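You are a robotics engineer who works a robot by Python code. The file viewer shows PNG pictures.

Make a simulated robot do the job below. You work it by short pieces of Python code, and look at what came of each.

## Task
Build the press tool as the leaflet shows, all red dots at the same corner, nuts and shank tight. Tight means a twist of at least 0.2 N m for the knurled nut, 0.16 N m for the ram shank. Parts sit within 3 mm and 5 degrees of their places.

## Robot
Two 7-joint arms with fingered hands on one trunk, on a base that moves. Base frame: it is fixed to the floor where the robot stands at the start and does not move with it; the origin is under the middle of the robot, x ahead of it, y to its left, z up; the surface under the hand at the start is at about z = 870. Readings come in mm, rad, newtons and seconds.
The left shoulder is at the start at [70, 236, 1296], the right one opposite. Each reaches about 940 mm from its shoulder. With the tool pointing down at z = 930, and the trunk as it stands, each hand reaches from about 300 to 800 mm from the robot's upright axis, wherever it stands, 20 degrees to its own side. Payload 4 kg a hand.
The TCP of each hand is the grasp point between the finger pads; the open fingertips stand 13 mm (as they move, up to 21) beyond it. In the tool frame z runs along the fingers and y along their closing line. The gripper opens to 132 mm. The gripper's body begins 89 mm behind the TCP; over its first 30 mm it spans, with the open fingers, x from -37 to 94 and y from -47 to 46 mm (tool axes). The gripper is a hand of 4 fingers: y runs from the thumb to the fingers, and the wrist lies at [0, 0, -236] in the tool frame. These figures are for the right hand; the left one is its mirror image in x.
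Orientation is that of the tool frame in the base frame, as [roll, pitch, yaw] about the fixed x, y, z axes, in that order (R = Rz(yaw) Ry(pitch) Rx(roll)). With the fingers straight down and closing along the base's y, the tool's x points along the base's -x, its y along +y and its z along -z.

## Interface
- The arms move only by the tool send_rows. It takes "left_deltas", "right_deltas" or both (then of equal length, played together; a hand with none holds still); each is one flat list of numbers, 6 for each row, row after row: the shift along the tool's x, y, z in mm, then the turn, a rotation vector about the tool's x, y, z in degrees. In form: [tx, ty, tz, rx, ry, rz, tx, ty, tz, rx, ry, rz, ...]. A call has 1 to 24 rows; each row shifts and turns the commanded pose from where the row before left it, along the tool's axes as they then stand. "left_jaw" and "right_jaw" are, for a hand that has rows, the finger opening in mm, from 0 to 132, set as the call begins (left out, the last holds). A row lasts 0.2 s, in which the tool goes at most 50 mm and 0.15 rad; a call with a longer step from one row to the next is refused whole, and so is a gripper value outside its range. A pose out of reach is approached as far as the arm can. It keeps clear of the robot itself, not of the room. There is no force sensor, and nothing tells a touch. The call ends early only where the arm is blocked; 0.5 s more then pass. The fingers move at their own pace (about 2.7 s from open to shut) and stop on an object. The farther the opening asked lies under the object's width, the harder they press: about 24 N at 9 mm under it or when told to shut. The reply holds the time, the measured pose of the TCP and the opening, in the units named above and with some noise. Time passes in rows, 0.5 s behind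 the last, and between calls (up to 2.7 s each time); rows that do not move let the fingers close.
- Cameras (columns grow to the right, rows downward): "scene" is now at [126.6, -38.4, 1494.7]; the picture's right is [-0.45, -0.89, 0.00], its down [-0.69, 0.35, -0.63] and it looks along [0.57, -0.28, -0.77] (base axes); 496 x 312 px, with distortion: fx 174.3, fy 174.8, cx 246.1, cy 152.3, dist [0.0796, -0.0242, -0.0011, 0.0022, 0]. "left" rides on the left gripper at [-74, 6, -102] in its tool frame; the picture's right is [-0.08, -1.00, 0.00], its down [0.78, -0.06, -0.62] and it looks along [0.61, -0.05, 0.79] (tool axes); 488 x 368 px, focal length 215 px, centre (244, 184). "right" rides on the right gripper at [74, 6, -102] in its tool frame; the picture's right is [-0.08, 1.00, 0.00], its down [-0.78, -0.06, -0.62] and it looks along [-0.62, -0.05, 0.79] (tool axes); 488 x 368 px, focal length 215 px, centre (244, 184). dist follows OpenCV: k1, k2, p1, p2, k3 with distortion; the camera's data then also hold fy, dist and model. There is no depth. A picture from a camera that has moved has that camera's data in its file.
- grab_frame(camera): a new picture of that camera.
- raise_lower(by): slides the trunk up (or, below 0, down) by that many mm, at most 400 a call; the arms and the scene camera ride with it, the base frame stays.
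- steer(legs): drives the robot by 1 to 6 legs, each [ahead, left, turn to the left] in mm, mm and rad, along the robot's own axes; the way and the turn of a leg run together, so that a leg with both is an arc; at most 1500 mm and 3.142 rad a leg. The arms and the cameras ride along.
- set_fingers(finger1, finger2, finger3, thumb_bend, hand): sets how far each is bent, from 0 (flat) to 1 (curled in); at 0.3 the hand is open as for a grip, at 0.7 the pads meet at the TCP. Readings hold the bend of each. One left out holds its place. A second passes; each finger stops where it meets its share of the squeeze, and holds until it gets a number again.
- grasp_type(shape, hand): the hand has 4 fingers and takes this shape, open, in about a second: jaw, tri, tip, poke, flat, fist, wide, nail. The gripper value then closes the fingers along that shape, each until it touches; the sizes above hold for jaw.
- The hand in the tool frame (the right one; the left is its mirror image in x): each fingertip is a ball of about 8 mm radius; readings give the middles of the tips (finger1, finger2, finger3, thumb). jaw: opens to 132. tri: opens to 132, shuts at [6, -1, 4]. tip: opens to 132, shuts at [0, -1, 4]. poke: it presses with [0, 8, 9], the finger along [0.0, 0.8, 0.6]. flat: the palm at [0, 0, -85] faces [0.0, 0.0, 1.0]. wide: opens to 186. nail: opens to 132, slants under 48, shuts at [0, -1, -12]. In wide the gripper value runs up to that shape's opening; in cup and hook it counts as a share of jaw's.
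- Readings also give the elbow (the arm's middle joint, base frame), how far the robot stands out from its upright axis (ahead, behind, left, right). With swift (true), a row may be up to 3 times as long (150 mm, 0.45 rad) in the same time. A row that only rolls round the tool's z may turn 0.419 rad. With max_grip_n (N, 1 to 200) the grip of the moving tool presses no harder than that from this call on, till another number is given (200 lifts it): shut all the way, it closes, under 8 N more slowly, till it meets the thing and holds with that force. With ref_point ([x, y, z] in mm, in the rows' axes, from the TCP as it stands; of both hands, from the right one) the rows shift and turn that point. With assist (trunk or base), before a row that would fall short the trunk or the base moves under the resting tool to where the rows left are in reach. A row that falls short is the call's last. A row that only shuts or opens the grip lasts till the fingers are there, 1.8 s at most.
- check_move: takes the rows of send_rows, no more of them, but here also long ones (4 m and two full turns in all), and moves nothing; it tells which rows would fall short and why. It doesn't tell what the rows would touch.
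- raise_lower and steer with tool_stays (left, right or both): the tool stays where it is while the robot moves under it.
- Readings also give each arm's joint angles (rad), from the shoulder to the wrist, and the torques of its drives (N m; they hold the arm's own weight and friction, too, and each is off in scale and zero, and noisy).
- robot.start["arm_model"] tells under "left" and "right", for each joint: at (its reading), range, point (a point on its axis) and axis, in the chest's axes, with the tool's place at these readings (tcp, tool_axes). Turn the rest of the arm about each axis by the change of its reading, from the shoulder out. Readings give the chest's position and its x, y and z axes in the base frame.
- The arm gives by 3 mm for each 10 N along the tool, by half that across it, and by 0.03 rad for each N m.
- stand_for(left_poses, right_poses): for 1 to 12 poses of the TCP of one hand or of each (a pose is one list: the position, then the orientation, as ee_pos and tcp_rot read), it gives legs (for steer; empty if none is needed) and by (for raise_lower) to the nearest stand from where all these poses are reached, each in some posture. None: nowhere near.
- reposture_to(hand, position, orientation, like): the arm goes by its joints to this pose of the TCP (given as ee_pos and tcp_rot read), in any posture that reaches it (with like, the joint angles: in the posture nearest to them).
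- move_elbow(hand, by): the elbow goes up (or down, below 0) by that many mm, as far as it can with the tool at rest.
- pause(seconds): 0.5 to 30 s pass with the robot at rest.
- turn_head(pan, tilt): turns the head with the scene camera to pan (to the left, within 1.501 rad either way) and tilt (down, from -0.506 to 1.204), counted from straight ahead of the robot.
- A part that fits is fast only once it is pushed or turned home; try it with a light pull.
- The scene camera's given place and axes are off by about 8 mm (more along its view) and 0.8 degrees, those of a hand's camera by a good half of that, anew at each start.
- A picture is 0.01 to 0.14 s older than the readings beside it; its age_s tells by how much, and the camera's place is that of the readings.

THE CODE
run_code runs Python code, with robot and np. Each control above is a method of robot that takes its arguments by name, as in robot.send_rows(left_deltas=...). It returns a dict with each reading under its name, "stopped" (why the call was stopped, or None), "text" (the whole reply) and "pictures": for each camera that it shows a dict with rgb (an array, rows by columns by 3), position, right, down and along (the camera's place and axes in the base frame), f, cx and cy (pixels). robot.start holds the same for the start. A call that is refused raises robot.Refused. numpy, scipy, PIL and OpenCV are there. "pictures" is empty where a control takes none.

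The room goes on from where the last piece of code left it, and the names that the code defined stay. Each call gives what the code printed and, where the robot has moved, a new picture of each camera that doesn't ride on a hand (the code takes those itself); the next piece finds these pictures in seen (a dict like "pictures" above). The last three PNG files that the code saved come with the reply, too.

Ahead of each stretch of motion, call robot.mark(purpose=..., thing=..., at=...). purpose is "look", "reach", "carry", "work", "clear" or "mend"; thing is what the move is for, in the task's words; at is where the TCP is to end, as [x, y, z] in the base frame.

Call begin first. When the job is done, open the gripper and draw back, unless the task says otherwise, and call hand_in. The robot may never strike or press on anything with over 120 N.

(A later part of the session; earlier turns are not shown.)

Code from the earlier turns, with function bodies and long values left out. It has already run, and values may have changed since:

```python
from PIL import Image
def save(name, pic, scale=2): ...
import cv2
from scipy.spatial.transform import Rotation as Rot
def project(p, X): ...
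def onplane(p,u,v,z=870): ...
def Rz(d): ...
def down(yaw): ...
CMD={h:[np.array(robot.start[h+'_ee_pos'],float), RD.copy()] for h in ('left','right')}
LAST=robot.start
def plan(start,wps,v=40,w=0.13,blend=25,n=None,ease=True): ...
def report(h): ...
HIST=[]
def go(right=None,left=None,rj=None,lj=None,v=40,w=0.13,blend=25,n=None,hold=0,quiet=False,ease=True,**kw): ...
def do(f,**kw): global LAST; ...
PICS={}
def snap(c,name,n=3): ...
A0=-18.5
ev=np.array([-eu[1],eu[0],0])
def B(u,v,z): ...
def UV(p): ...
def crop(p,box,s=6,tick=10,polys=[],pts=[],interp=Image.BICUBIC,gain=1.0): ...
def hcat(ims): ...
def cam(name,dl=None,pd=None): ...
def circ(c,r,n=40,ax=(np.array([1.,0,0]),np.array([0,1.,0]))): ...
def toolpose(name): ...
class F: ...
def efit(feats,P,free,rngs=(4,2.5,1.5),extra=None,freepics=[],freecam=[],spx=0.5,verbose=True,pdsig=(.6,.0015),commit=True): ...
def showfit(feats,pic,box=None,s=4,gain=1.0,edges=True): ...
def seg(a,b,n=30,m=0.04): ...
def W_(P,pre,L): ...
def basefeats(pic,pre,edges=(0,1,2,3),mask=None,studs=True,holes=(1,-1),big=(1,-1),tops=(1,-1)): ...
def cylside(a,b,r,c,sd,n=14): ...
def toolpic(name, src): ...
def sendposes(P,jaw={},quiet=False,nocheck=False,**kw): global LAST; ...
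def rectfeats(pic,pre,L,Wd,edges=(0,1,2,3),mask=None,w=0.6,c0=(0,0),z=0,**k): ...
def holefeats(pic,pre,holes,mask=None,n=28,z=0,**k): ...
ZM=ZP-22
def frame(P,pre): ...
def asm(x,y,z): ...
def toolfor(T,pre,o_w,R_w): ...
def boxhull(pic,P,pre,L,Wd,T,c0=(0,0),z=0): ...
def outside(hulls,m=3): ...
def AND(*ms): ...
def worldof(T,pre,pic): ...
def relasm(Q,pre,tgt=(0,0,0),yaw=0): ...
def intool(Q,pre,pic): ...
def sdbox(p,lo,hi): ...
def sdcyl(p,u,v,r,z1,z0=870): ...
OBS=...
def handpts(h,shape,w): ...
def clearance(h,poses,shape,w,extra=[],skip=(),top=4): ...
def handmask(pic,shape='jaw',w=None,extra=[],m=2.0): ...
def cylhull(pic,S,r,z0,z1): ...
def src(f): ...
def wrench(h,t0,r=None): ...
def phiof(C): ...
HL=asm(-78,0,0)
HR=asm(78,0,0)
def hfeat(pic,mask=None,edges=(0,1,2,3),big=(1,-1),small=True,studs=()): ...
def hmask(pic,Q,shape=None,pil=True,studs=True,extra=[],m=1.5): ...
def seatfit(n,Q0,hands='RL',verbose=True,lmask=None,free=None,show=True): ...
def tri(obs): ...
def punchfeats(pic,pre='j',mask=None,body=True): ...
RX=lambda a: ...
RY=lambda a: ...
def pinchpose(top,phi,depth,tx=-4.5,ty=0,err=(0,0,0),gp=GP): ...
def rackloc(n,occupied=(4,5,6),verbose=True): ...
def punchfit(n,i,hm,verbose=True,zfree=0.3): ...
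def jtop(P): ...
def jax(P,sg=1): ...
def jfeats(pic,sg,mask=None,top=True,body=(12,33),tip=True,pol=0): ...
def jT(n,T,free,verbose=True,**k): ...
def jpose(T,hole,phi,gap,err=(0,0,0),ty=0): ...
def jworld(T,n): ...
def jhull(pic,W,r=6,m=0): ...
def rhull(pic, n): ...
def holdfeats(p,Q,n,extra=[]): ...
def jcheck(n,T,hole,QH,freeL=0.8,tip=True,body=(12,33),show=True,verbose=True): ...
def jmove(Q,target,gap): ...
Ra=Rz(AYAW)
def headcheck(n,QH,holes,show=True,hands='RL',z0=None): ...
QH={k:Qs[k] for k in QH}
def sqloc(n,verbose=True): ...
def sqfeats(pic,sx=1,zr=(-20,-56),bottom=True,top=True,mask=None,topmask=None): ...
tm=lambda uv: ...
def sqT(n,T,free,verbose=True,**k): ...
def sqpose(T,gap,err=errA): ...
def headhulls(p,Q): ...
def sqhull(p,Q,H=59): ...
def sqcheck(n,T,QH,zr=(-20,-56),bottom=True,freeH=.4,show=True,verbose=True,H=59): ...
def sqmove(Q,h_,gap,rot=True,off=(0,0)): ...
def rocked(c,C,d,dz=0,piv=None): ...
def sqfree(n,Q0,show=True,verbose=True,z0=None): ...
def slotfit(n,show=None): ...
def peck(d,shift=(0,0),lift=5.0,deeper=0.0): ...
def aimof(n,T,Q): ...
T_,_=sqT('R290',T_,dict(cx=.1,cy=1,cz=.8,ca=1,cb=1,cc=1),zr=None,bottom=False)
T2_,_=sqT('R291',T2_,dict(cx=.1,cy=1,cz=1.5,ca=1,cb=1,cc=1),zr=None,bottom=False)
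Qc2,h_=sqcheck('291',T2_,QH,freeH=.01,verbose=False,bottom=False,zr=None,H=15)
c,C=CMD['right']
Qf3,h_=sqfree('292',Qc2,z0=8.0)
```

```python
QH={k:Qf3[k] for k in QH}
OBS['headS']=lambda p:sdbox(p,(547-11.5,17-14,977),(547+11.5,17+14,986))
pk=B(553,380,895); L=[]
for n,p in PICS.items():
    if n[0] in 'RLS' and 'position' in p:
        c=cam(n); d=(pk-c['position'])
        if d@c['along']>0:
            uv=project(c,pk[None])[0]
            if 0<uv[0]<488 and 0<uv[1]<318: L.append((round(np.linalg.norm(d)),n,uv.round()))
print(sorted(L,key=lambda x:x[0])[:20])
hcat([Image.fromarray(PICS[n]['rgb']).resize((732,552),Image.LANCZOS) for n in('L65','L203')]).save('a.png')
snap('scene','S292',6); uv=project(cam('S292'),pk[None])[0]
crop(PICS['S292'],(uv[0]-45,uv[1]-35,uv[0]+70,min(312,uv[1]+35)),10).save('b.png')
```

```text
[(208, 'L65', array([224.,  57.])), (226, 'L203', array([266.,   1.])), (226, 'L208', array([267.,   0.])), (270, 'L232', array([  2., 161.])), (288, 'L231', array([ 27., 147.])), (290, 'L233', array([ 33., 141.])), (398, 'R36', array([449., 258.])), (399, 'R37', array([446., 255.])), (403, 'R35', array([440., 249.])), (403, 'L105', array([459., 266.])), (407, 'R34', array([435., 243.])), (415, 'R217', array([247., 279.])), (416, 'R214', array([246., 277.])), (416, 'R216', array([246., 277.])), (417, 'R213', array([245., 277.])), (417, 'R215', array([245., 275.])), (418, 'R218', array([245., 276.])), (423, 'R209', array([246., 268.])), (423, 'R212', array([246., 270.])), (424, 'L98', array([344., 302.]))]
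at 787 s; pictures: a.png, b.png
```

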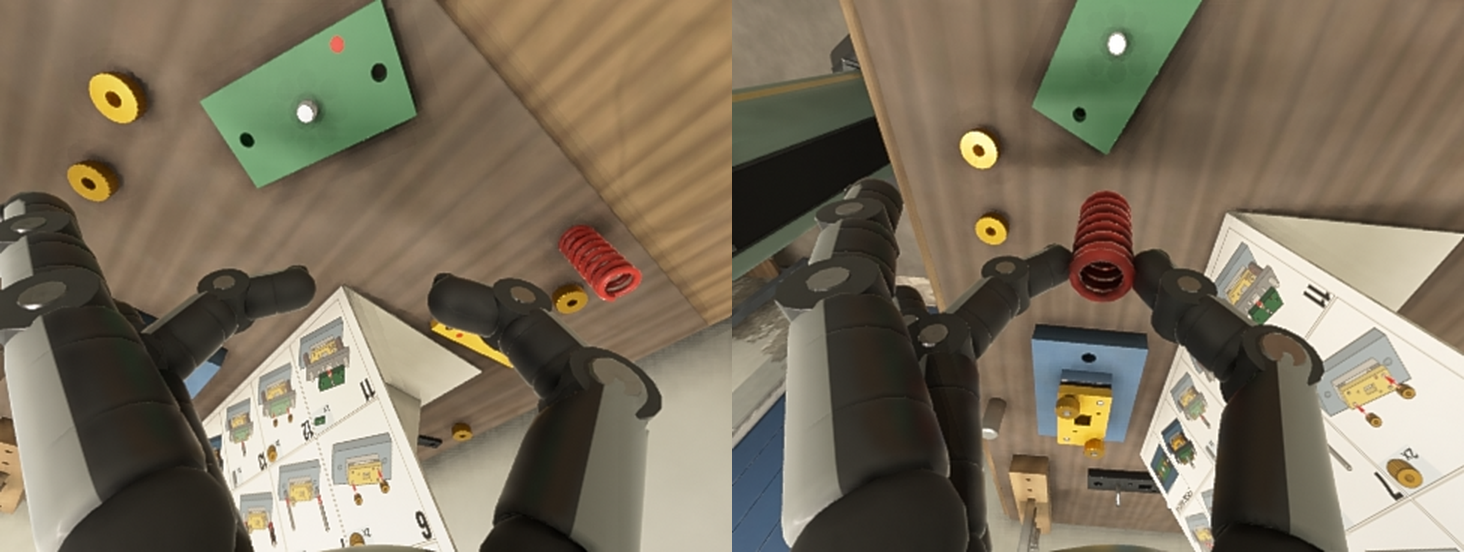

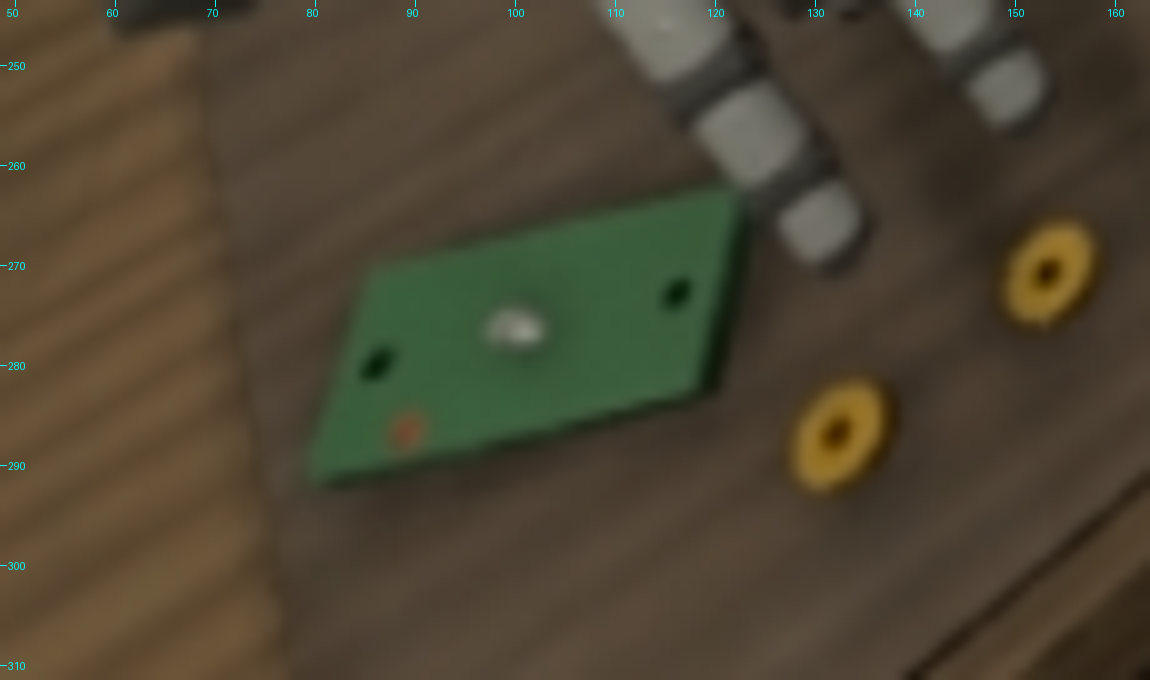

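```python
for zt in(894,900):
    print(zt,[UV(onplane(cam('L65'),u/1.5,v/1.5,zt)).round(1)[:2] for u,v in((201,102),(258,188),(417,114),(247,140),(379,72),(337,45))],[UV(onplane(cam('L203'),(u-732)/1.5,v/1.5,zt)).round(1)[:2] for u,v in((1033,106),(1107,153),(1079,115))])
ims=[]
for n in('R217','R260','R246','L232'):
    uv=project(cam(n),pk[None])[0]; ims.append(crop(PICS[n],(max(0,uv[0]-32),uv[1]-28,max(0,uv[0]-32)+64,uv[1]+28),6,gain=1.4))
hcat(ims).save('a.png')
```

```text
894 [array([498.1, 323.9]), array([547.9, 298.2]), array([598. , 398.2]), array([528. , 321.7]), array([567.3, 399.8]), array([542.6, 394.9])] [array([498.4, 325. ]), array([548. , 300.2]), array([527.9, 322.3])]
900 [array([499.6, 326.4]), array([547.9, 301.5]), array([596.6, 398.6]), array([528.7, 324.3]), array([566.8, 400.2]), array([542.8, 395.4])] [array([499.7, 326.1]), array([548., 302.]), array([528.4, 323.5])]
at 787 s; pictures: a.png
```

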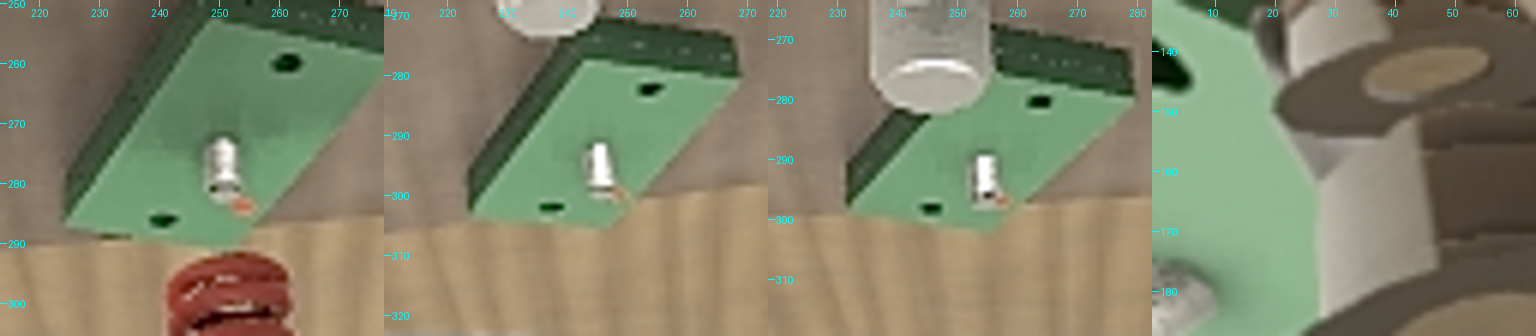

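```python
GCH=[-1,1.2,-.2]
def gfeat(pic,mask=None,edges=(0,1,2,3),holes=(1,-1),stud=True,bottom=(),studmask=None,minc=4):
    fs=rectfeats(pic,'v','vL','vW',edges=edges,mask=mask,minc=minc,chan=GCH)
    fs+=holefeats(pic,'v',[(s_*43,0,'vr') for s_ in holes],mask,minc=5,pol=-1)
    if bottom:
        cs=lambda P:[(sx*P['vL']/2,sy*P['vW']/2,-P['vT']) for sx,sy in((-1,-1),(1,-1),(1,1),(-1,1))]
        fs+=[F(pic,lambda P,c,i=i:W_(P,'v',seg(cs(P)[i],cs(P)[(i+1)%4],36,0.07)),mask,w=.6,minc=2,chan=GCH) for i in bottom]
    if stud: fs.append(F(pic,lambda P,c:W_(P,'v',circ((0,0,P['vsH']),P['vsr'],24)),studmask,minc=6))
    return fs
gc=B(547.8,362.2,898)
GV=dict(vx=gc[0],vy=gc[1],vz=898,vyaw=A0-116.7,vL=110,vW=56,vT=16,vr=4.3,vsH=18,vsr=3.0)
ex=lambda P:[(P['vz']-P['vT']-ZM)/0.3]
fs=gfeat('L65',lambda uv:uv[:,1]>3,stud=False)+gfeat('L203',lambda uv:uv[:,1]>3,holes=(1,),edges=(0,1,2),stud=False)+gfeat('R260',outside([cylhull('R260',HL,9,70,102)],1),holes=(),bottom=(1,2),stud=False)+gfeat('R217',lambda uv:uv[:,1]<289,holes=(),edges=(0,1,2),bottom=(1,2),stud=False)
GV=efit(fs,GV,dict(vx=5,vy=5,vz=4,vyaw=3,vL=2,vW=1,vT=4,vr=.4),freepics=['L65','L203'],pdsig=(1.5,.003),rngs=(6,4,2.5,1.5),extra=ex)
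print(UV([GV['vx'],GV['vy'],GV['vz']]),GV['vyaw']-A0)
o_,R_=frame(GV,'v'); print('dot',R_.T@(onplane(cam('L65'),337/1.5,45/1.5,GV['vz'])-o_))
for H_ in(15,18,21,24): print(H_,project(cam('R260'),W_(GV,'v',[(0,0,H_)])),project(cam('L65'),W_(GV,'v',[(0,0,H_)])))
hcat([showfit(fs,'L65',s=4),showfit(fs,'R260',s=6),showfit(fs,'R217',s=5)]).save('a.png')
```

```text
vx=632.95(0.27) vy=170.40(0.48) vz=897.11(0.33) vyaw=-135.37(0.14) vL=110.43(0.23) vW=56.20(0.16) vT=15.25(0.29) vr=4.20(0.05)
  L65 [-0.78  0.78  0.09] [ 0.02  0.07 -0.03]
  L203 [-0.8   0.92 -0.09] [0.04 0.05 0.03]
  med|r| {'L203': 0.07, 'L65': 0.07, 'R217': 0.09, 'R260': 0.08}
[546.17 362.44 897.11] -116.86739060548373
dot [-27.96 -19.45   0.  ]
15 [[245.84 300.31]] [[202.88  75.6 ]]
18 [[245.99 301.87]] [[202.28  76.41]]
21 [[246.14 303.46]] [[201.66  77.25]]
24 [[246.3  305.06]] [[201.01  78.11]]
at 787 s; pictures: a.png
```

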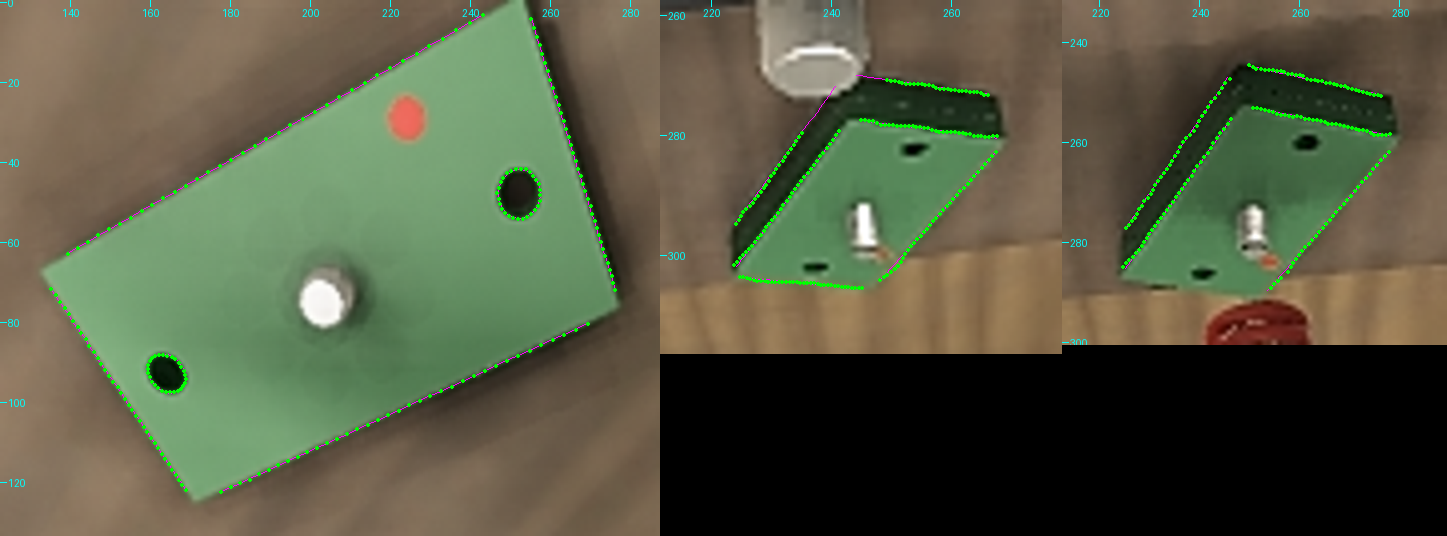

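```python
OBS['green']=lambda p:np.minimum(sdbox((np.stack([p[:,0]-546.2,p[:,1]-362.4,p[:,2]],1))@Rz(-116.87),(-55,-28,880),(55,28,897.1)),sdcyl(p,546.2,362.4,5,912))
gcen=np.array([GV['vx'],GV['vy'],ZM]); errL=np.array([0.5,2.5,6.0])
Rg=down(GV['vyaw']+180)
print(phiof(Rg))
hovL=(gcen+[0,0,14.3+22]-errL,Rg)
c,C=CMD['right']; obsR=(B(548,-135,1028),down(A0+90))
wl=[(B(547,330,1000),down(A0+68)),(hovL[0]+[0,0,25],Rg),hovL]
wr=[(c+[0,0,30],C),(B(548,-60,1042),obsR[1]),obsR]
pl_=plan(CMD['left'],wl,v=35,blend=25); pr_=plan(CMD['right'],wr,v=30,blend=15,n=len(pl_))
clearance('left',[(p+errL,R) for p,R in pl_],'jaw',80); clearance('right',pr_,'tip',50)
robot.mark(purpose='reach',thing='green top plate',at=[float(x) for x in gcen+[0,0,14.3]])
do(robot.grasp_type,shape='jaw',hand='left')
sendposes({'left':pl_+[pl_[-1]],'right':pr_},{'left':76,'right':60})
snap('left','L293',5); snap('right','R293',5)
save('a.png',PICS['L293']); save('b.png',PICS['R293'])
```

```text
63.13260939451627
   clr green 17 at row 8 part [23, 48, 5]
   clr nut2 59 at row 8 part [23, 48, 5]
   clr leaf 83 at row 8 part [0, -65, -18]
   clr holder 94 at row 0 part [23, 48, 5]
   clr headB 22 at row 0 part [0, -34, 4]
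   clr headS 25 at row 0 part [0, -34, 4]
   clr holder 26 at row 0 part [0, -34, 4]
   clr pilR 31 at row 4 part [0, 33, 5]
left t=790.7 pos [633.7 170.2 917.8] err [1.2 2.3 5.7] roterr [-0.19  0.06 -0.14] w 76.0 q [ 1.52  1.07 -2.15  1.94 -0.98 -0.24 -1.04] tau [13.14, 0.24, 6.66, 1.33, -0.01, 0.04, 0.11]
right t=790.7 pos [ 475.4 -304.7 1027.2] err [-1.4 -2.8 -0.8] roterr [-0.08  0.3   0.21] w 59.3 q [ 1.82  0.45 -2.18  1.8  -1.04  0.11 -0.46] tau [16.85, -0.95, 10.23, -0.74, -0.02, -0.05, -0.02]
at 791 s; pictures: scene, a.png, b.png
```

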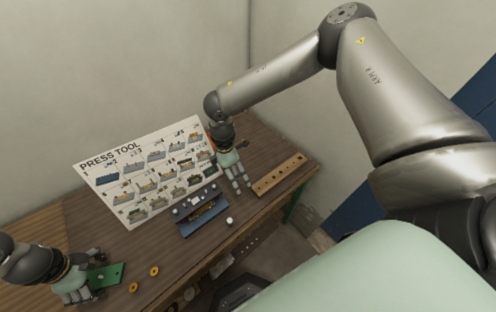

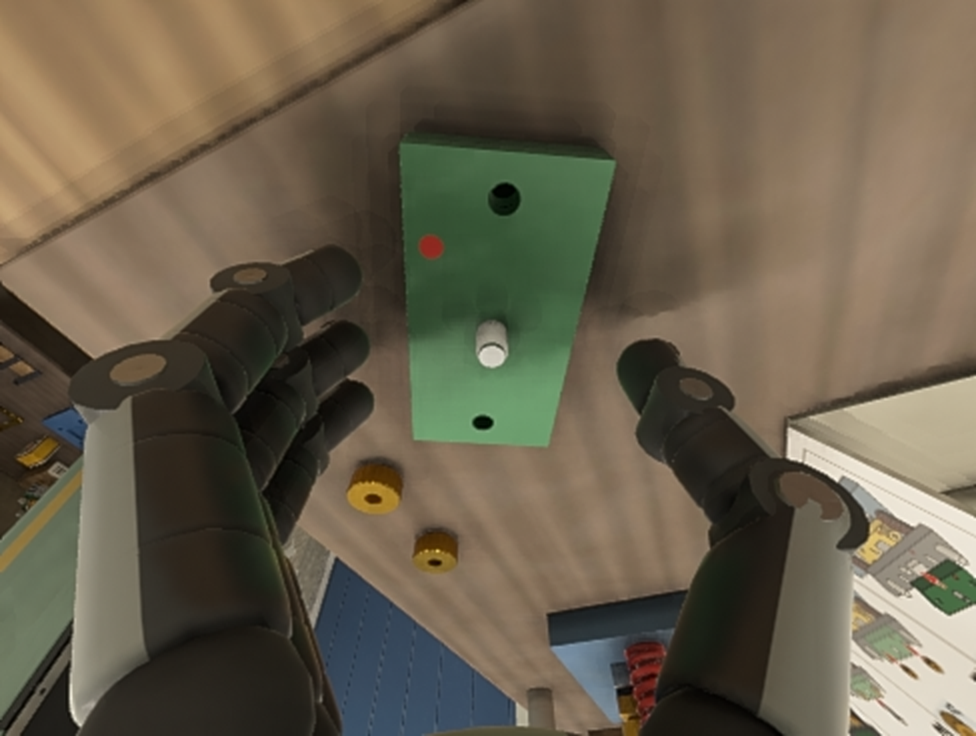

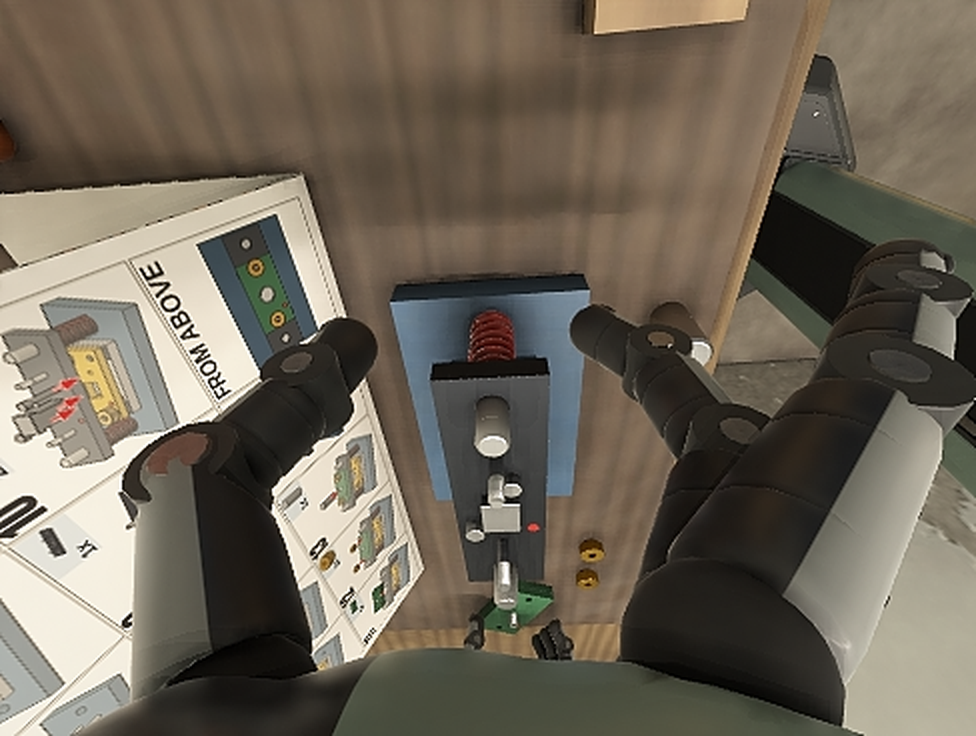

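```python
hm=handmask('L293','jaw')
GV.update(vsH=14,vsr=3.9,vsR=5)
fs=gfeat('L293',hm,bottom=(3,))
fs+=[F('L293',lambda P,c,sd=sd:cylside(W_(P,'v',(0,0,2)),W_(P,'v',(0,0,P['vsH']-2)),P['vsR'],c,sd,8),None,w=.5) for sd in (1,-1)]
fs2=gfeat('L65',lambda uv:uv[:,1]>3,stud=True)
GV2=efit(fs+fs2,GV,dict(vL=.3,vW=.2,vr=.2,vsH=3,vsr=.5,vsR=.5,vT=.4),freepics=['L293','L65'],pdsig=(2,.003),rngs=(5,3,1.5))
TV=intool(GV2,'v','L293'); print([x.round(3) for x in frame(TV,'v')]); errV=toolpose('L293')[0]-PICS['L293']['cmd'][0]; print(errV)
showfit(fs,'L293',s=5).save('a.png')
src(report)
i0=[i for i,r in enumerate(HIST) if 660<r['time_s']<684]
for i in i0: r=HIST[i]; print(r['time_s'],np.round(r['right_ee_pos'],1),r['right_gripper_width'],r['right_shape'],np.array(r['right_fingertips'])[[1,3]].ravel())
```

```text
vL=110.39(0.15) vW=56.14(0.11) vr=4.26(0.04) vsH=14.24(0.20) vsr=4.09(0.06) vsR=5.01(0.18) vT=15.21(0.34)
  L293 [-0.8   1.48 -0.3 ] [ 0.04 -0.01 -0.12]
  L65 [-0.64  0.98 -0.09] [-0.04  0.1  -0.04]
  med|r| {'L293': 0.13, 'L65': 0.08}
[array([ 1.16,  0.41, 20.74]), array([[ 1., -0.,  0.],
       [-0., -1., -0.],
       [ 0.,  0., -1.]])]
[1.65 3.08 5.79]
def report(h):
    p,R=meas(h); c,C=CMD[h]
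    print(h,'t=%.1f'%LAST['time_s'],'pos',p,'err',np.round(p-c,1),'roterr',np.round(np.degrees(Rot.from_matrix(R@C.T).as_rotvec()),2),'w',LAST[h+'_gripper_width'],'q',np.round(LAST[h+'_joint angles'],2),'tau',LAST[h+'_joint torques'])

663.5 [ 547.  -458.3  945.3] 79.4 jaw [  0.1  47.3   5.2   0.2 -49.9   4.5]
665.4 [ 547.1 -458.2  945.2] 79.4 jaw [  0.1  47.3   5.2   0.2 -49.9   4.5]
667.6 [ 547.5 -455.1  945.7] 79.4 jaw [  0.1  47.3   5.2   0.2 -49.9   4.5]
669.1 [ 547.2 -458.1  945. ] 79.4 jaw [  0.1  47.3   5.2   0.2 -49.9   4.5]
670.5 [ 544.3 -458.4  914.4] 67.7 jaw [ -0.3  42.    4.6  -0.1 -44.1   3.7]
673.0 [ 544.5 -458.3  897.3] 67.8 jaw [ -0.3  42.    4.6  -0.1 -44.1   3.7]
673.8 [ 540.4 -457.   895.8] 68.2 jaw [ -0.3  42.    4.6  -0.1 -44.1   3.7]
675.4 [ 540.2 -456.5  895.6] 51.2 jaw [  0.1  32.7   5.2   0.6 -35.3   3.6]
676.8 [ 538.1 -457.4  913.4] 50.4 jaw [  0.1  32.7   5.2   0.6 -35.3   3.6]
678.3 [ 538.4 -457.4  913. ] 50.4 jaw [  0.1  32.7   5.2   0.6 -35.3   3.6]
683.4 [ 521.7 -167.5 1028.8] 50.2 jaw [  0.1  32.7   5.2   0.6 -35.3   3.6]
at 791 s; pictures: a.png
```

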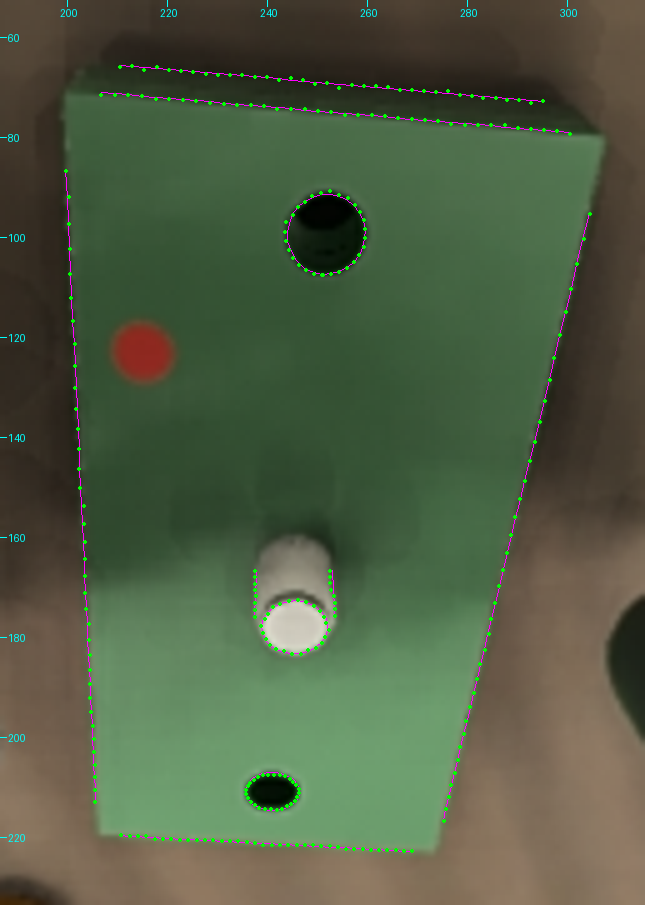

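```python
GV=dict(GV2)
c,C=CMD['left']; g=(c+C@np.array([1.16,0.8,22.0]),C)
t0L=np.array(LAST['left_joint torques'])
go(left=[g],lj=66,v=7,hold=1)
print('wrench',wrench('left',t0L).round(1))
snap('left','L294',4)
def gT(n,T,free=None,verbose=True,bottom=(3,)):
    t=toolpic('t'+n,n); m=handmask(n,'jaw',m=1.0); fs=gfeat(t,m,bottom=bottom)
    return efit(fs,T,free or {'v'+k:3 for k in 'xyzabc'},rngs=(5,3,1.5),verbose=verbose),fs
T0=dict(TV); T0.update(vx=0,vy=-0.4,vz=-1.3)
TV,fs=gT('L294',T0)
if abs(TV['vx'])<2 and abs(TV['vy']+0.4)<1.5 and TV['vz']<-0.2:
    c,C=CMD['left']
    sendposes({'left':[(c,C)]*5},{'left':40},max_grip_n=200)
    robot.mark(purpose='carry',thing='green top plate',at=[float(x) for x in asm(0,0,88)])
    go(left=[(c+[0,0,18],C)],v=6)
    print('wrench',wrench('left',t0L).round(1))
    snap('left','L295',5); TV,fs=gT('L295',TV)
    showfit(fs,'tL295',s=4).save('a.png')
```

```text
left t=792.0 pos [632.1 170.  897.3] err [1.  2.3 7.2] roterr [-0.11 -0.02 -0.14] w 64.6 q [ 1.47  1.04 -2.16  1.9  -0.93 -0.25 -1.06] tau [13.43, 2.0, 6.63, 2.25, -0.02, 0.03, 0.04]
wrench [-1.6  2.6  5.7]
vx=-0.26(0.06) vy=-0.84(0.04) vz=-1.66(0.11) va=-0.03(0.25) vb=0.14(0.10) vc=-0.01(0.07)
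  med|r| {'tL294': 0.15}
left t=793.8 pos [632.3 169.7 897.1] err [1.2 2.  7. ] roterr [-0.1   0.15 -0.14] w 51.2 q [ 1.47  1.04 -2.16  1.9  -0.93 -0.25 -1.06] tau [12.41, 1.85, 5.86, 2.15, -0.36, 0.12, 0.11]
left t=794.9 pos [631.1 170.5 915.4] err [0.  2.8 7.3] roterr [-0.19  0.06 -0.14] w 50.8 q [ 1.5   1.07 -2.15  1.94 -0.97 -0.25 -1.04] tau [15.11, 0.68, 8.55, 1.77, -0.04, 0.04, 0.09]
wrench [-0.1  0.3  7.1]
vx=-0.39(0.06) vy=-0.42(0.05) vz=-1.50(0.11) va=0.04(0.26) vb=0.04(0.11) vc=0.01(0.08)
  med|r| {'tL295': 0.16}
at 795 s; pictures: scene, a.png
```

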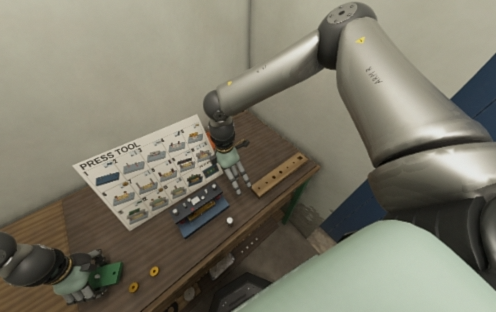

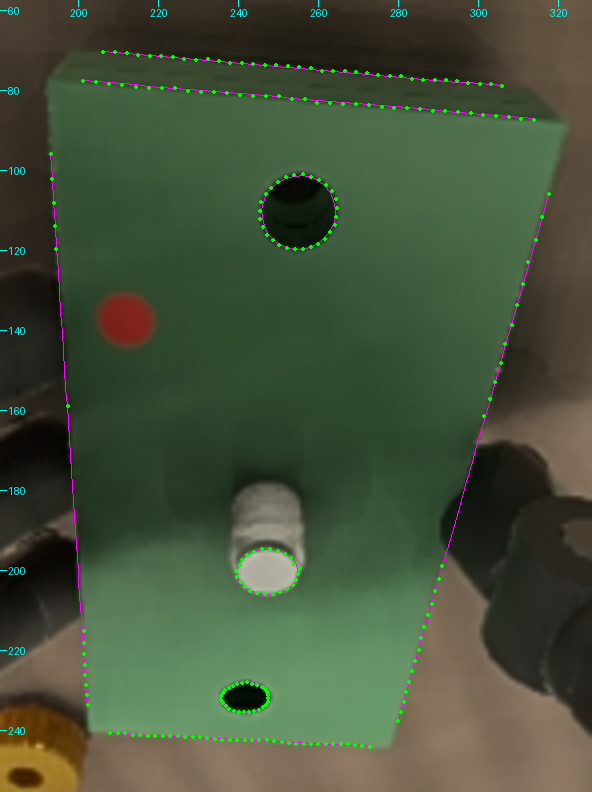

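```python
OBS.pop('green',None)
oh,Rh=frame(QH,'h'); yawH=np.degrees(np.arctan2(Rh[1,0],Rh[0,0]))
errL=np.array([0.5,2.5,6.0])
def gpose(T,gap,err=errL):
    p,R=toolfor(T,'v',oh+[0,0,31.4+gap+15.2],Rz(yawH)); return (p-err,R)
hv=gpose(TV,9); c,C=CMD['left']
wps=[(B(547,350,975),C),(B(547,200,1045),down(A0+82)),(hv[0]+[0,0,18]+25*ev,hv[1]),hv]
poses=plan(CMD['left'],wps,v=28,w=0.08,blend=25); poses+=[hv]
ext=[list(W_(TV,'v',(x,y,-7.6)))+[7.6] for x in(-48,-25,0,25,48) for y in(-21,0,21)]
clearance('left',[(p+errL,R) for p,R in poses],'jaw',56,extra=ext,top=6)
Hr=handpts('right','tip',60); XR=CMD['right'][0]+Hr[:,:3]@CMD['right'][1].T; Hl=np.vstack([handpts('left','jaw',56),ext])
print('hands',min((np.linalg.norm(XR[:,None]-(p+Hl[:,:3]@R.T)[None],axis=2)-Hr[:,3][:,None]-Hl[:,3][None]).min() for p,R in poses),len(poses))
sendposes({'left':poses})
snap('left','L296',6); snap('right','R296',6)
TV,fs=gT('L296',TV)
hcat([crop(PICS['L296'],(170,0,340,260),4,gain=1.3),crop(PICS['R296'],(200,165,295,320),7,gain=1.3)]).save('a.png')
```

```text
clr hstudL 9 at row 16 part [-48, 0, 6]
   clr hstudR 9 at row 16 part [48, 0, 6]
   clr pilR 22 at row 16 part [48, 0, 6]
   clr pilL 23 at row 15 part [-48, 0, 6]
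   clr headB 32 at row 16 part [-25, -21, 6]
   clr headS 32 at row 16 part [0, 0, 6]
hands 29.773189186501327 18
left t=798.9 pos [ 521.8 -162.4 1031.9] err [0.3 3.2 6.1] roterr [-0.1  -0.05 -0.31] w 50.8 q [ 1.7   0.15 -1.96  1.7  -1.19  0.08  0.16] tau [21.77, 1.17, 10.22, -1.13, 0.15, 0.09, 0.08]
vx=-0.37(0.06) vy=-0.51(0.05) vz=-1.16(0.11) va=-0.20(0.27) vb=0.27(0.11) vc=0.03(0.08)
  med|r| {'tL296': 0.14}
at 799 s; pictures: scene, a.png
```

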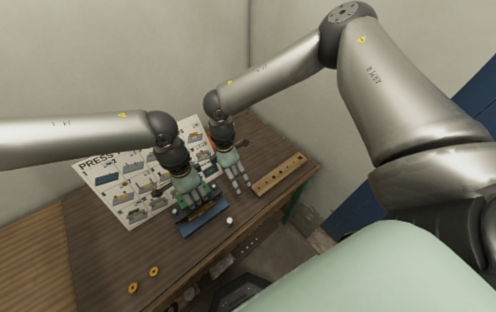

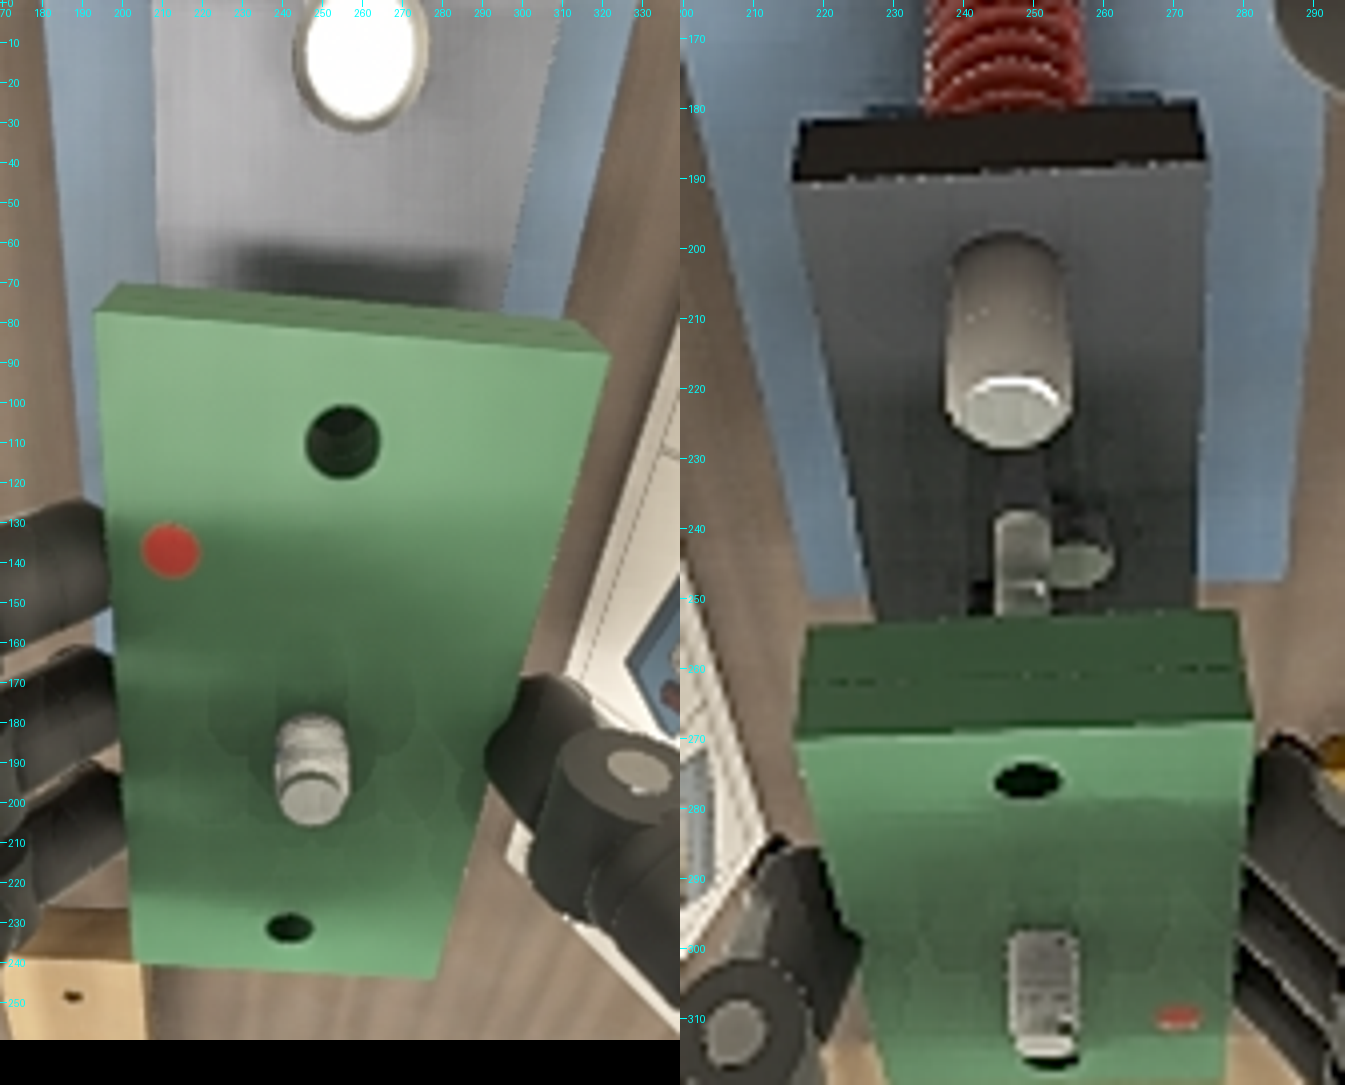

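```python
def othermask(pic,n):
    # mask off the other hand, as seen in this picture
    p,R=toolpose(n); rd=PICS[n]['read']; h=PICS[n]['hand']; Hp=handpts(h,rd[h+'_shape'],rd[h+'_gripper_width']); c=cam(pic); M=np.zeros((368,488),np.uint8)
    for x in Hp:
        X=p+R@x[:3]; d=(X-c['position'])@c['along']
        if d>20:
            uv=project(c,X[None])[0]; cv2.circle(M,(int(round(uv[0])),int(round(uv[1]))),int((x[3]+2)*215/d*1.25)+1,1,-1)
    return lambda uv:M[np.clip(uv[:,1].round().astype(int),0,367),np.clip(uv[:,0].round().astype(int),0,487)]==0
def pilhulls(p,Q): return [cv2.convexHull(project(cam(p),W_(Q,'h',np.vstack([circ((s_*78,0,z),9.3,16) for z in (0,28)]))).astype(np.float32)) for s_ in (1,-1)]
def gcheck(n,T,QH,verbose=True,show=True,stud=(8,24),Q0=None):
    pl,pr='L'+n,'R'+n; Q={**QH,**(worldof(T,'v',pl) if Q0 is None else Q0)}; fs=[]
    for p,o in((pl,pr),(pr,pl)):
        rd=PICS[p]['read']; hm=AND(handmask(p,rd[PICS[p]['hand']+'_shape'],m=1.0),othermask(p,o))
        gh=boxhull(p,Q,'v',110.4,56.2,15.2); hh=boxhull(p,Q,'h',194,56.3,14)
        m=AND(hm,outside([gh]+pilhulls(p,Q),1.5))
        fs+=hfeat(p,m,big=(),small=False)
        sx=-1 if p==pl else 1
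        fs.append(F(p,lambda P,c,sx=sx:W_(P,'h',seg((sx*97.1,-27,-14),(sx*97.1,27,-14),30)),AND(m,outside([cylhull(p,HL,14,0,60),cylhull(p,HR,14,0,60)])) if p==pl else m,minc=4,w=.5))
        fs+=basefeats(p,'b',mask=AND(m,outside([hh,cylhull(p,HL,14,0,60),cylhull(p,HR,14,0,60)])),holes=(),big=(),studs=False)
        if p==pl: fs+=gfeat(p,hm,bottom=(3,))
        else:
            fs+=gfeat(p,hm,bottom=(1,),holes=(1,),edges=(0,1,2),stud=False)
            if stud: fs+=[F(p,lambda P,c,sd=sd:cylside(W_(P,'h',(43.06,0,stud[0])),W_(P,'h',(43.06,0,stud[1])),3.92,c,sd,12),outside([gh],1.5),w=.7) for sd in (1,-1)]
    Q=efit(fs,Q,{**{'h'+k:.4 for k in 'xyzabc'},**{'v'+k:2 for k in 'xyzabc'}},freepics=[pl,pr],pdsig=(2,.003),rngs=(6,3,2,1.5),verbose=verbose)
    oh,Rh=frame(Q,'h'); o,Rv=frame(Q,'v')
    eL,eR=[Rh.T@(W_(Q,'v',(s_*43,0,-15.2))-W_(Q,'h',(s_*43,0,31.4))) for s_ in(-1,1)]
    print('holder',[x.round(2) for x in relasm(Q,'h')],'\nleft hole - stud top',eL.round(2),'right',eR.round(2),'rot',np.degrees(Rot.from_matrix(Rh.T@Rv).as_rotvec()).round(2))
    if show: hcat([showfit(fs,pl,(170,0,340,260),3,gain=1.3),showfit(fs,pr,(190,130,305,320),4,gain=1.3)]).save('a.png')
    return Q,eL,eR
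Qg,eL,eR=gcheck('296',TV,QH,stud=(12,26))
```

```text
hx=522.60(0.22) hy=-162.83(0.32) hz=977.65(0.33) ha=-0.14(0.29) hb=-0.04(0.32) hc=0.20(0.13) vx=522.55(0.37) vy=-163.44(0.71) vz=1033.14(0.40) va=-0.13(0.20) vb=-0.03(0.24) vc=0.03(0.13)
  L296 [-0.66  0.15  1.31] [-0.08  0.02  0.03]
  R296 [ 0.8  -0.79 -0.04] [ 0.03 -0.03  0.07]
  med|r| {'L296': 0.15, 'R296': 0.17}
holder [array([ 0.39,  0.07, 73.89]), array([-0.11,  0.04, -0.06])] 
left hole - stud top [0.67 0.2  8.55] right [ 0.66 -0.15  9.23] rot [-0.09 -0.45 -0.23]
at 799 s; pictures: a.png
```

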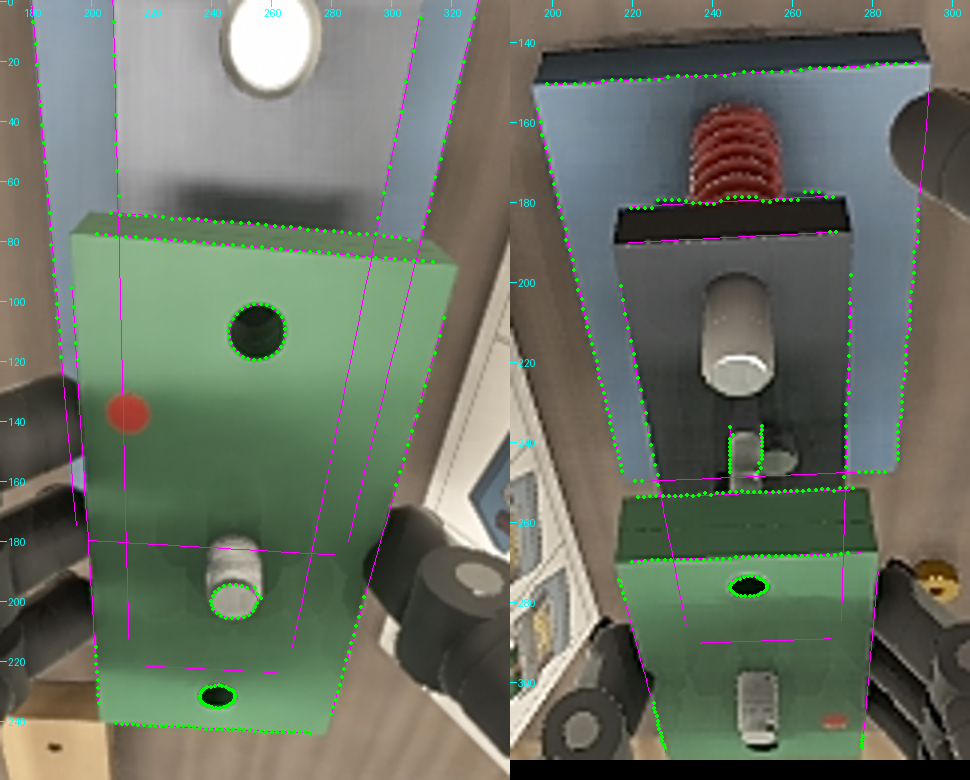

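```python
def gmove(Q,eL,eR,gap,rot=True):
    c,C=CMD['left']; oh,Rh=frame(Q,'h'); o,Rv=frame(Q,'v'); dR=Rh@Rv.T if rot else np.eye(3)
    if rot:
        rv=Rot.from_matrix(dR).as_rotvec(); dR=Rot.from_rotvec(rv*0.8).as_matrix()
    e=(eL+eR)/2; ob=W_(Q,'v',(0,0,-15.2)); ot=ob+Ra@np.array([-e[0],-e[1],gap-e[2]])
    return (ot+dR@(c-ob),dR@C)
go(left=[gmove(Qg,eL,eR,2.2)],v=3,hold=1)
t0L=np.array(LAST['left_joint torques'])
snap('left','L297',6); snap('right','R297',6)
TV,fs=gT('L297',TV,verbose=False)
Qg,eL,eR=gcheck('297',TV,QH,stud=(12,20),verbose=False)
```

```text
left t=799.7 pos [ 521.3 -163.1 1025.4] err [-0.4  1.9  6.3] roterr [ 0.29 -0.1  -0.16] w 50.8 q [ 1.69  0.13 -1.96  1.68 -1.19  0.08  0.16] tau [21.55, 1.15, 10.02, -0.74, 0.08, -0.03, 0.12]
holder [array([ 0.32,  0.01, 73.91]), array([-0.11, -0.03, -0.05])] 
left hole - stud top [1.13 0.27 2.63] right [1.13 0.36 2.2 ] rot [-0.15  0.28  0.06]
at 800 s; pictures: scene, a.png
```

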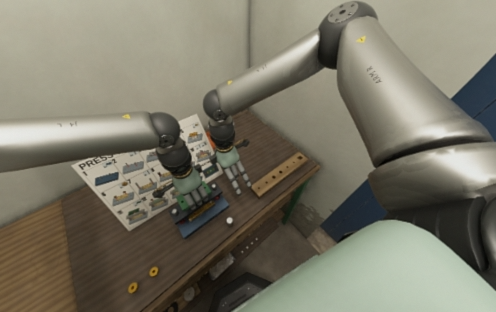

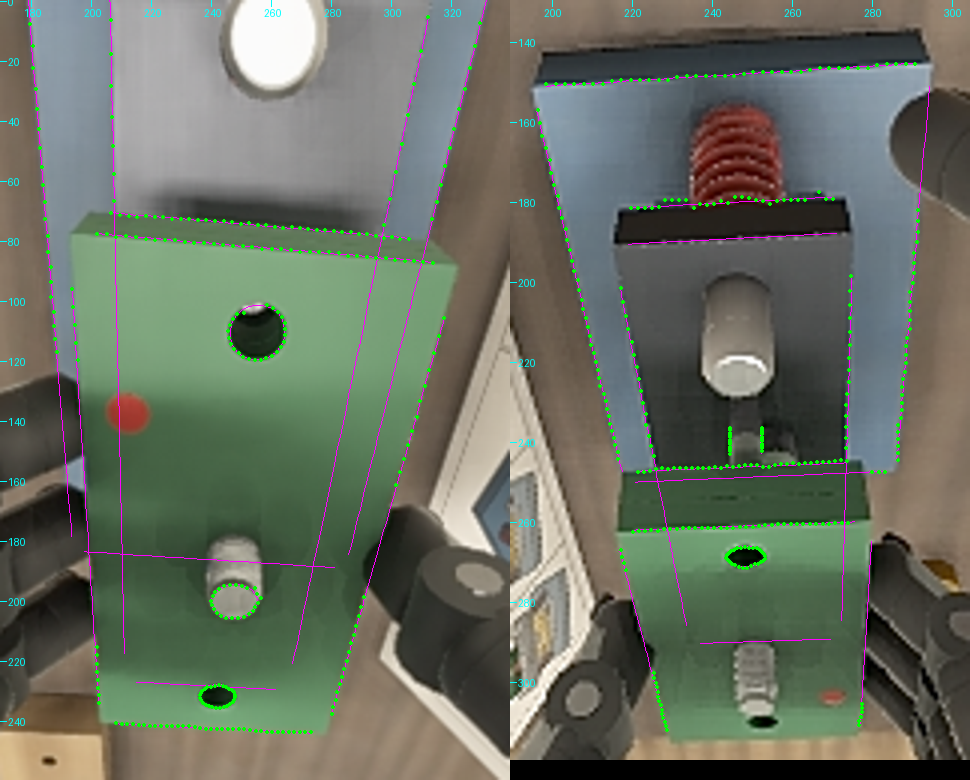

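```python
def thruview(n,Q):
    c=cam('L'+n); pl=[project(c,W_(Q,'h',circ((-43.06,0,31.4),2.95,40))),project(c,W_(Q,'h',circ((-43.06,0,30.4),3.9,40))),project(c,W_(Q,'v',circ((-43,0,-15.2),4.25,40)))]
    return hcat([crop(PICS['L'+n],(235,82,275,125),14,gain=1.6,polys=pl),crop(PICS['L'+n],(235,82,275,125),14,gain=1.6)])
thruview('297',Qg).save('a.png')
```

```text
at 800 s; pictures: a.png
```

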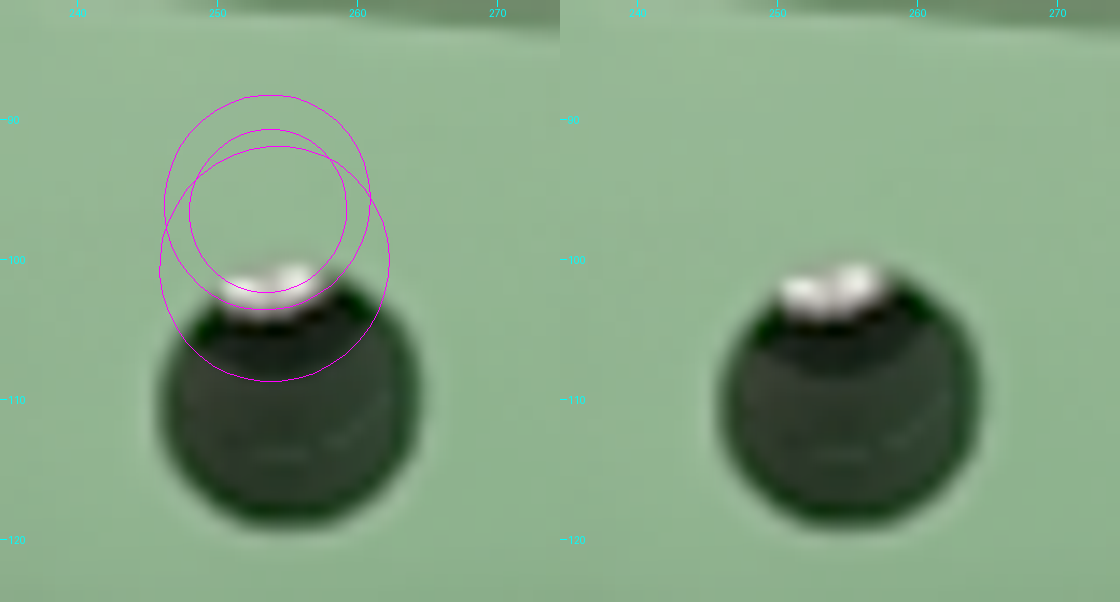

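```python
c,C=CMD['left']; p1=c+Ra@np.array([-1.2,-0.3,0])
sendposes({'left':[(p1+[0,0,-0.3],C),(p1+[0,0,-1.0],C)]})
snap('left','L298',5); snap('right','R298',5)
Qg,eL,eR=gcheck('298',TV,QH,stud=(12,20),verbose=False,show=False)
e=(eL+eR)/2
if np.abs(e[:2]).max()<0.75:
    c,C=CMD['left']; p1=c-Ra@np.array([e[0],e[1],0])*0.8
    sendposes({'left':[(p1+[0,0,-1],C),(p1+[0,0,-3],C),(p1+[0,0,-5.5],C),(p1+[0,0,-5.5],C)]})
    print('wrench',(Ra.T@wrench('left',t0L)).round(1))
    snap('left','L299',5); snap('right','R299',5)
    TV2,fs=gT('L299',TV)
    Qg,eL,eR=gcheck('299',TV2,QH,stud=None,verbose=False)
    thruview('299',Qg).save('b.png')
```

```text
left t=800.4 pos [ 521.9 -161.9 1024.4] err [0.1 1.9 6.3] roterr [ 0.23 -0.08 -0.16] w 50.8 q [ 1.69  0.14 -1.97  1.69 -1.19  0.07  0.16] tau [21.18, 1.64, 10.02, -1.07, 0.14, -0.08, 0.11]
holder [array([ 0.35, -0.01, 73.9 ]), array([-0.08,  0.03, -0.06])] 
left hole - stud top [-0.81 -0.3   1.84] right [-0.81 -0.21  1.45] rot [-0.12  0.26  0.06]
at 800 s; pictures: scene
```

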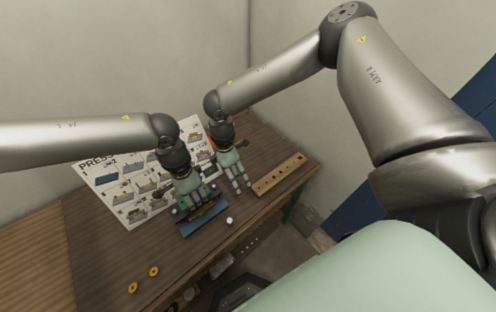

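```python
c,C=CMD['left']; p1=c+Ra@np.array([0.6,0.2,0])
sendposes({'left':[(p1+[0,0,-0.8],C),(p1+[0,0,-2.5],C),(p1+[0,0,-4.5],C),(p1+[0,0,-6],C),(p1+[0,0,-6],C)]})
print('wrench',(Ra.T@wrench('left',t0L)).round(1))
snap('left','L299',5); snap('right','R299',5)
TV2,fs=gT('L299',TV)
Qg,eL,eR=gcheck('299',TV2,QH,stud=None,verbose=False)
thruview('299',Qg).save('b.png')
```

```text
left t=801.9 pos [ 521.1 -162.8 1019.1] err [-0.7  1.6  7. ] roterr [ 0.23 -0.08 -0.16] w 50.8 q [ 1.68  0.13 -1.97  1.67 -1.18  0.06  0.16] tau [21.41, 1.46, 9.83, -0.75, -0.06, 0.05, -0.03]
wrench [-0.6  0.  -0.1]
vx=-0.34(0.06) vy=-0.52(0.05) vz=-1.11(0.11) va=-0.11(0.27) vb=0.18(0.11) vc=0.02(0.08)
  med|r| {'tL299': 0.14}
holder [array([ 0.35,  0.09, 73.89]), array([-0.14, -0.03,  0.  ])] 
left hole - stud top [-0.05 -0.06 -4.15] right [-0.05 -0.13 -4.77] rot [ 0.01  0.42 -0.05]
at 802 s; pictures: scene, a.png, b.png
```

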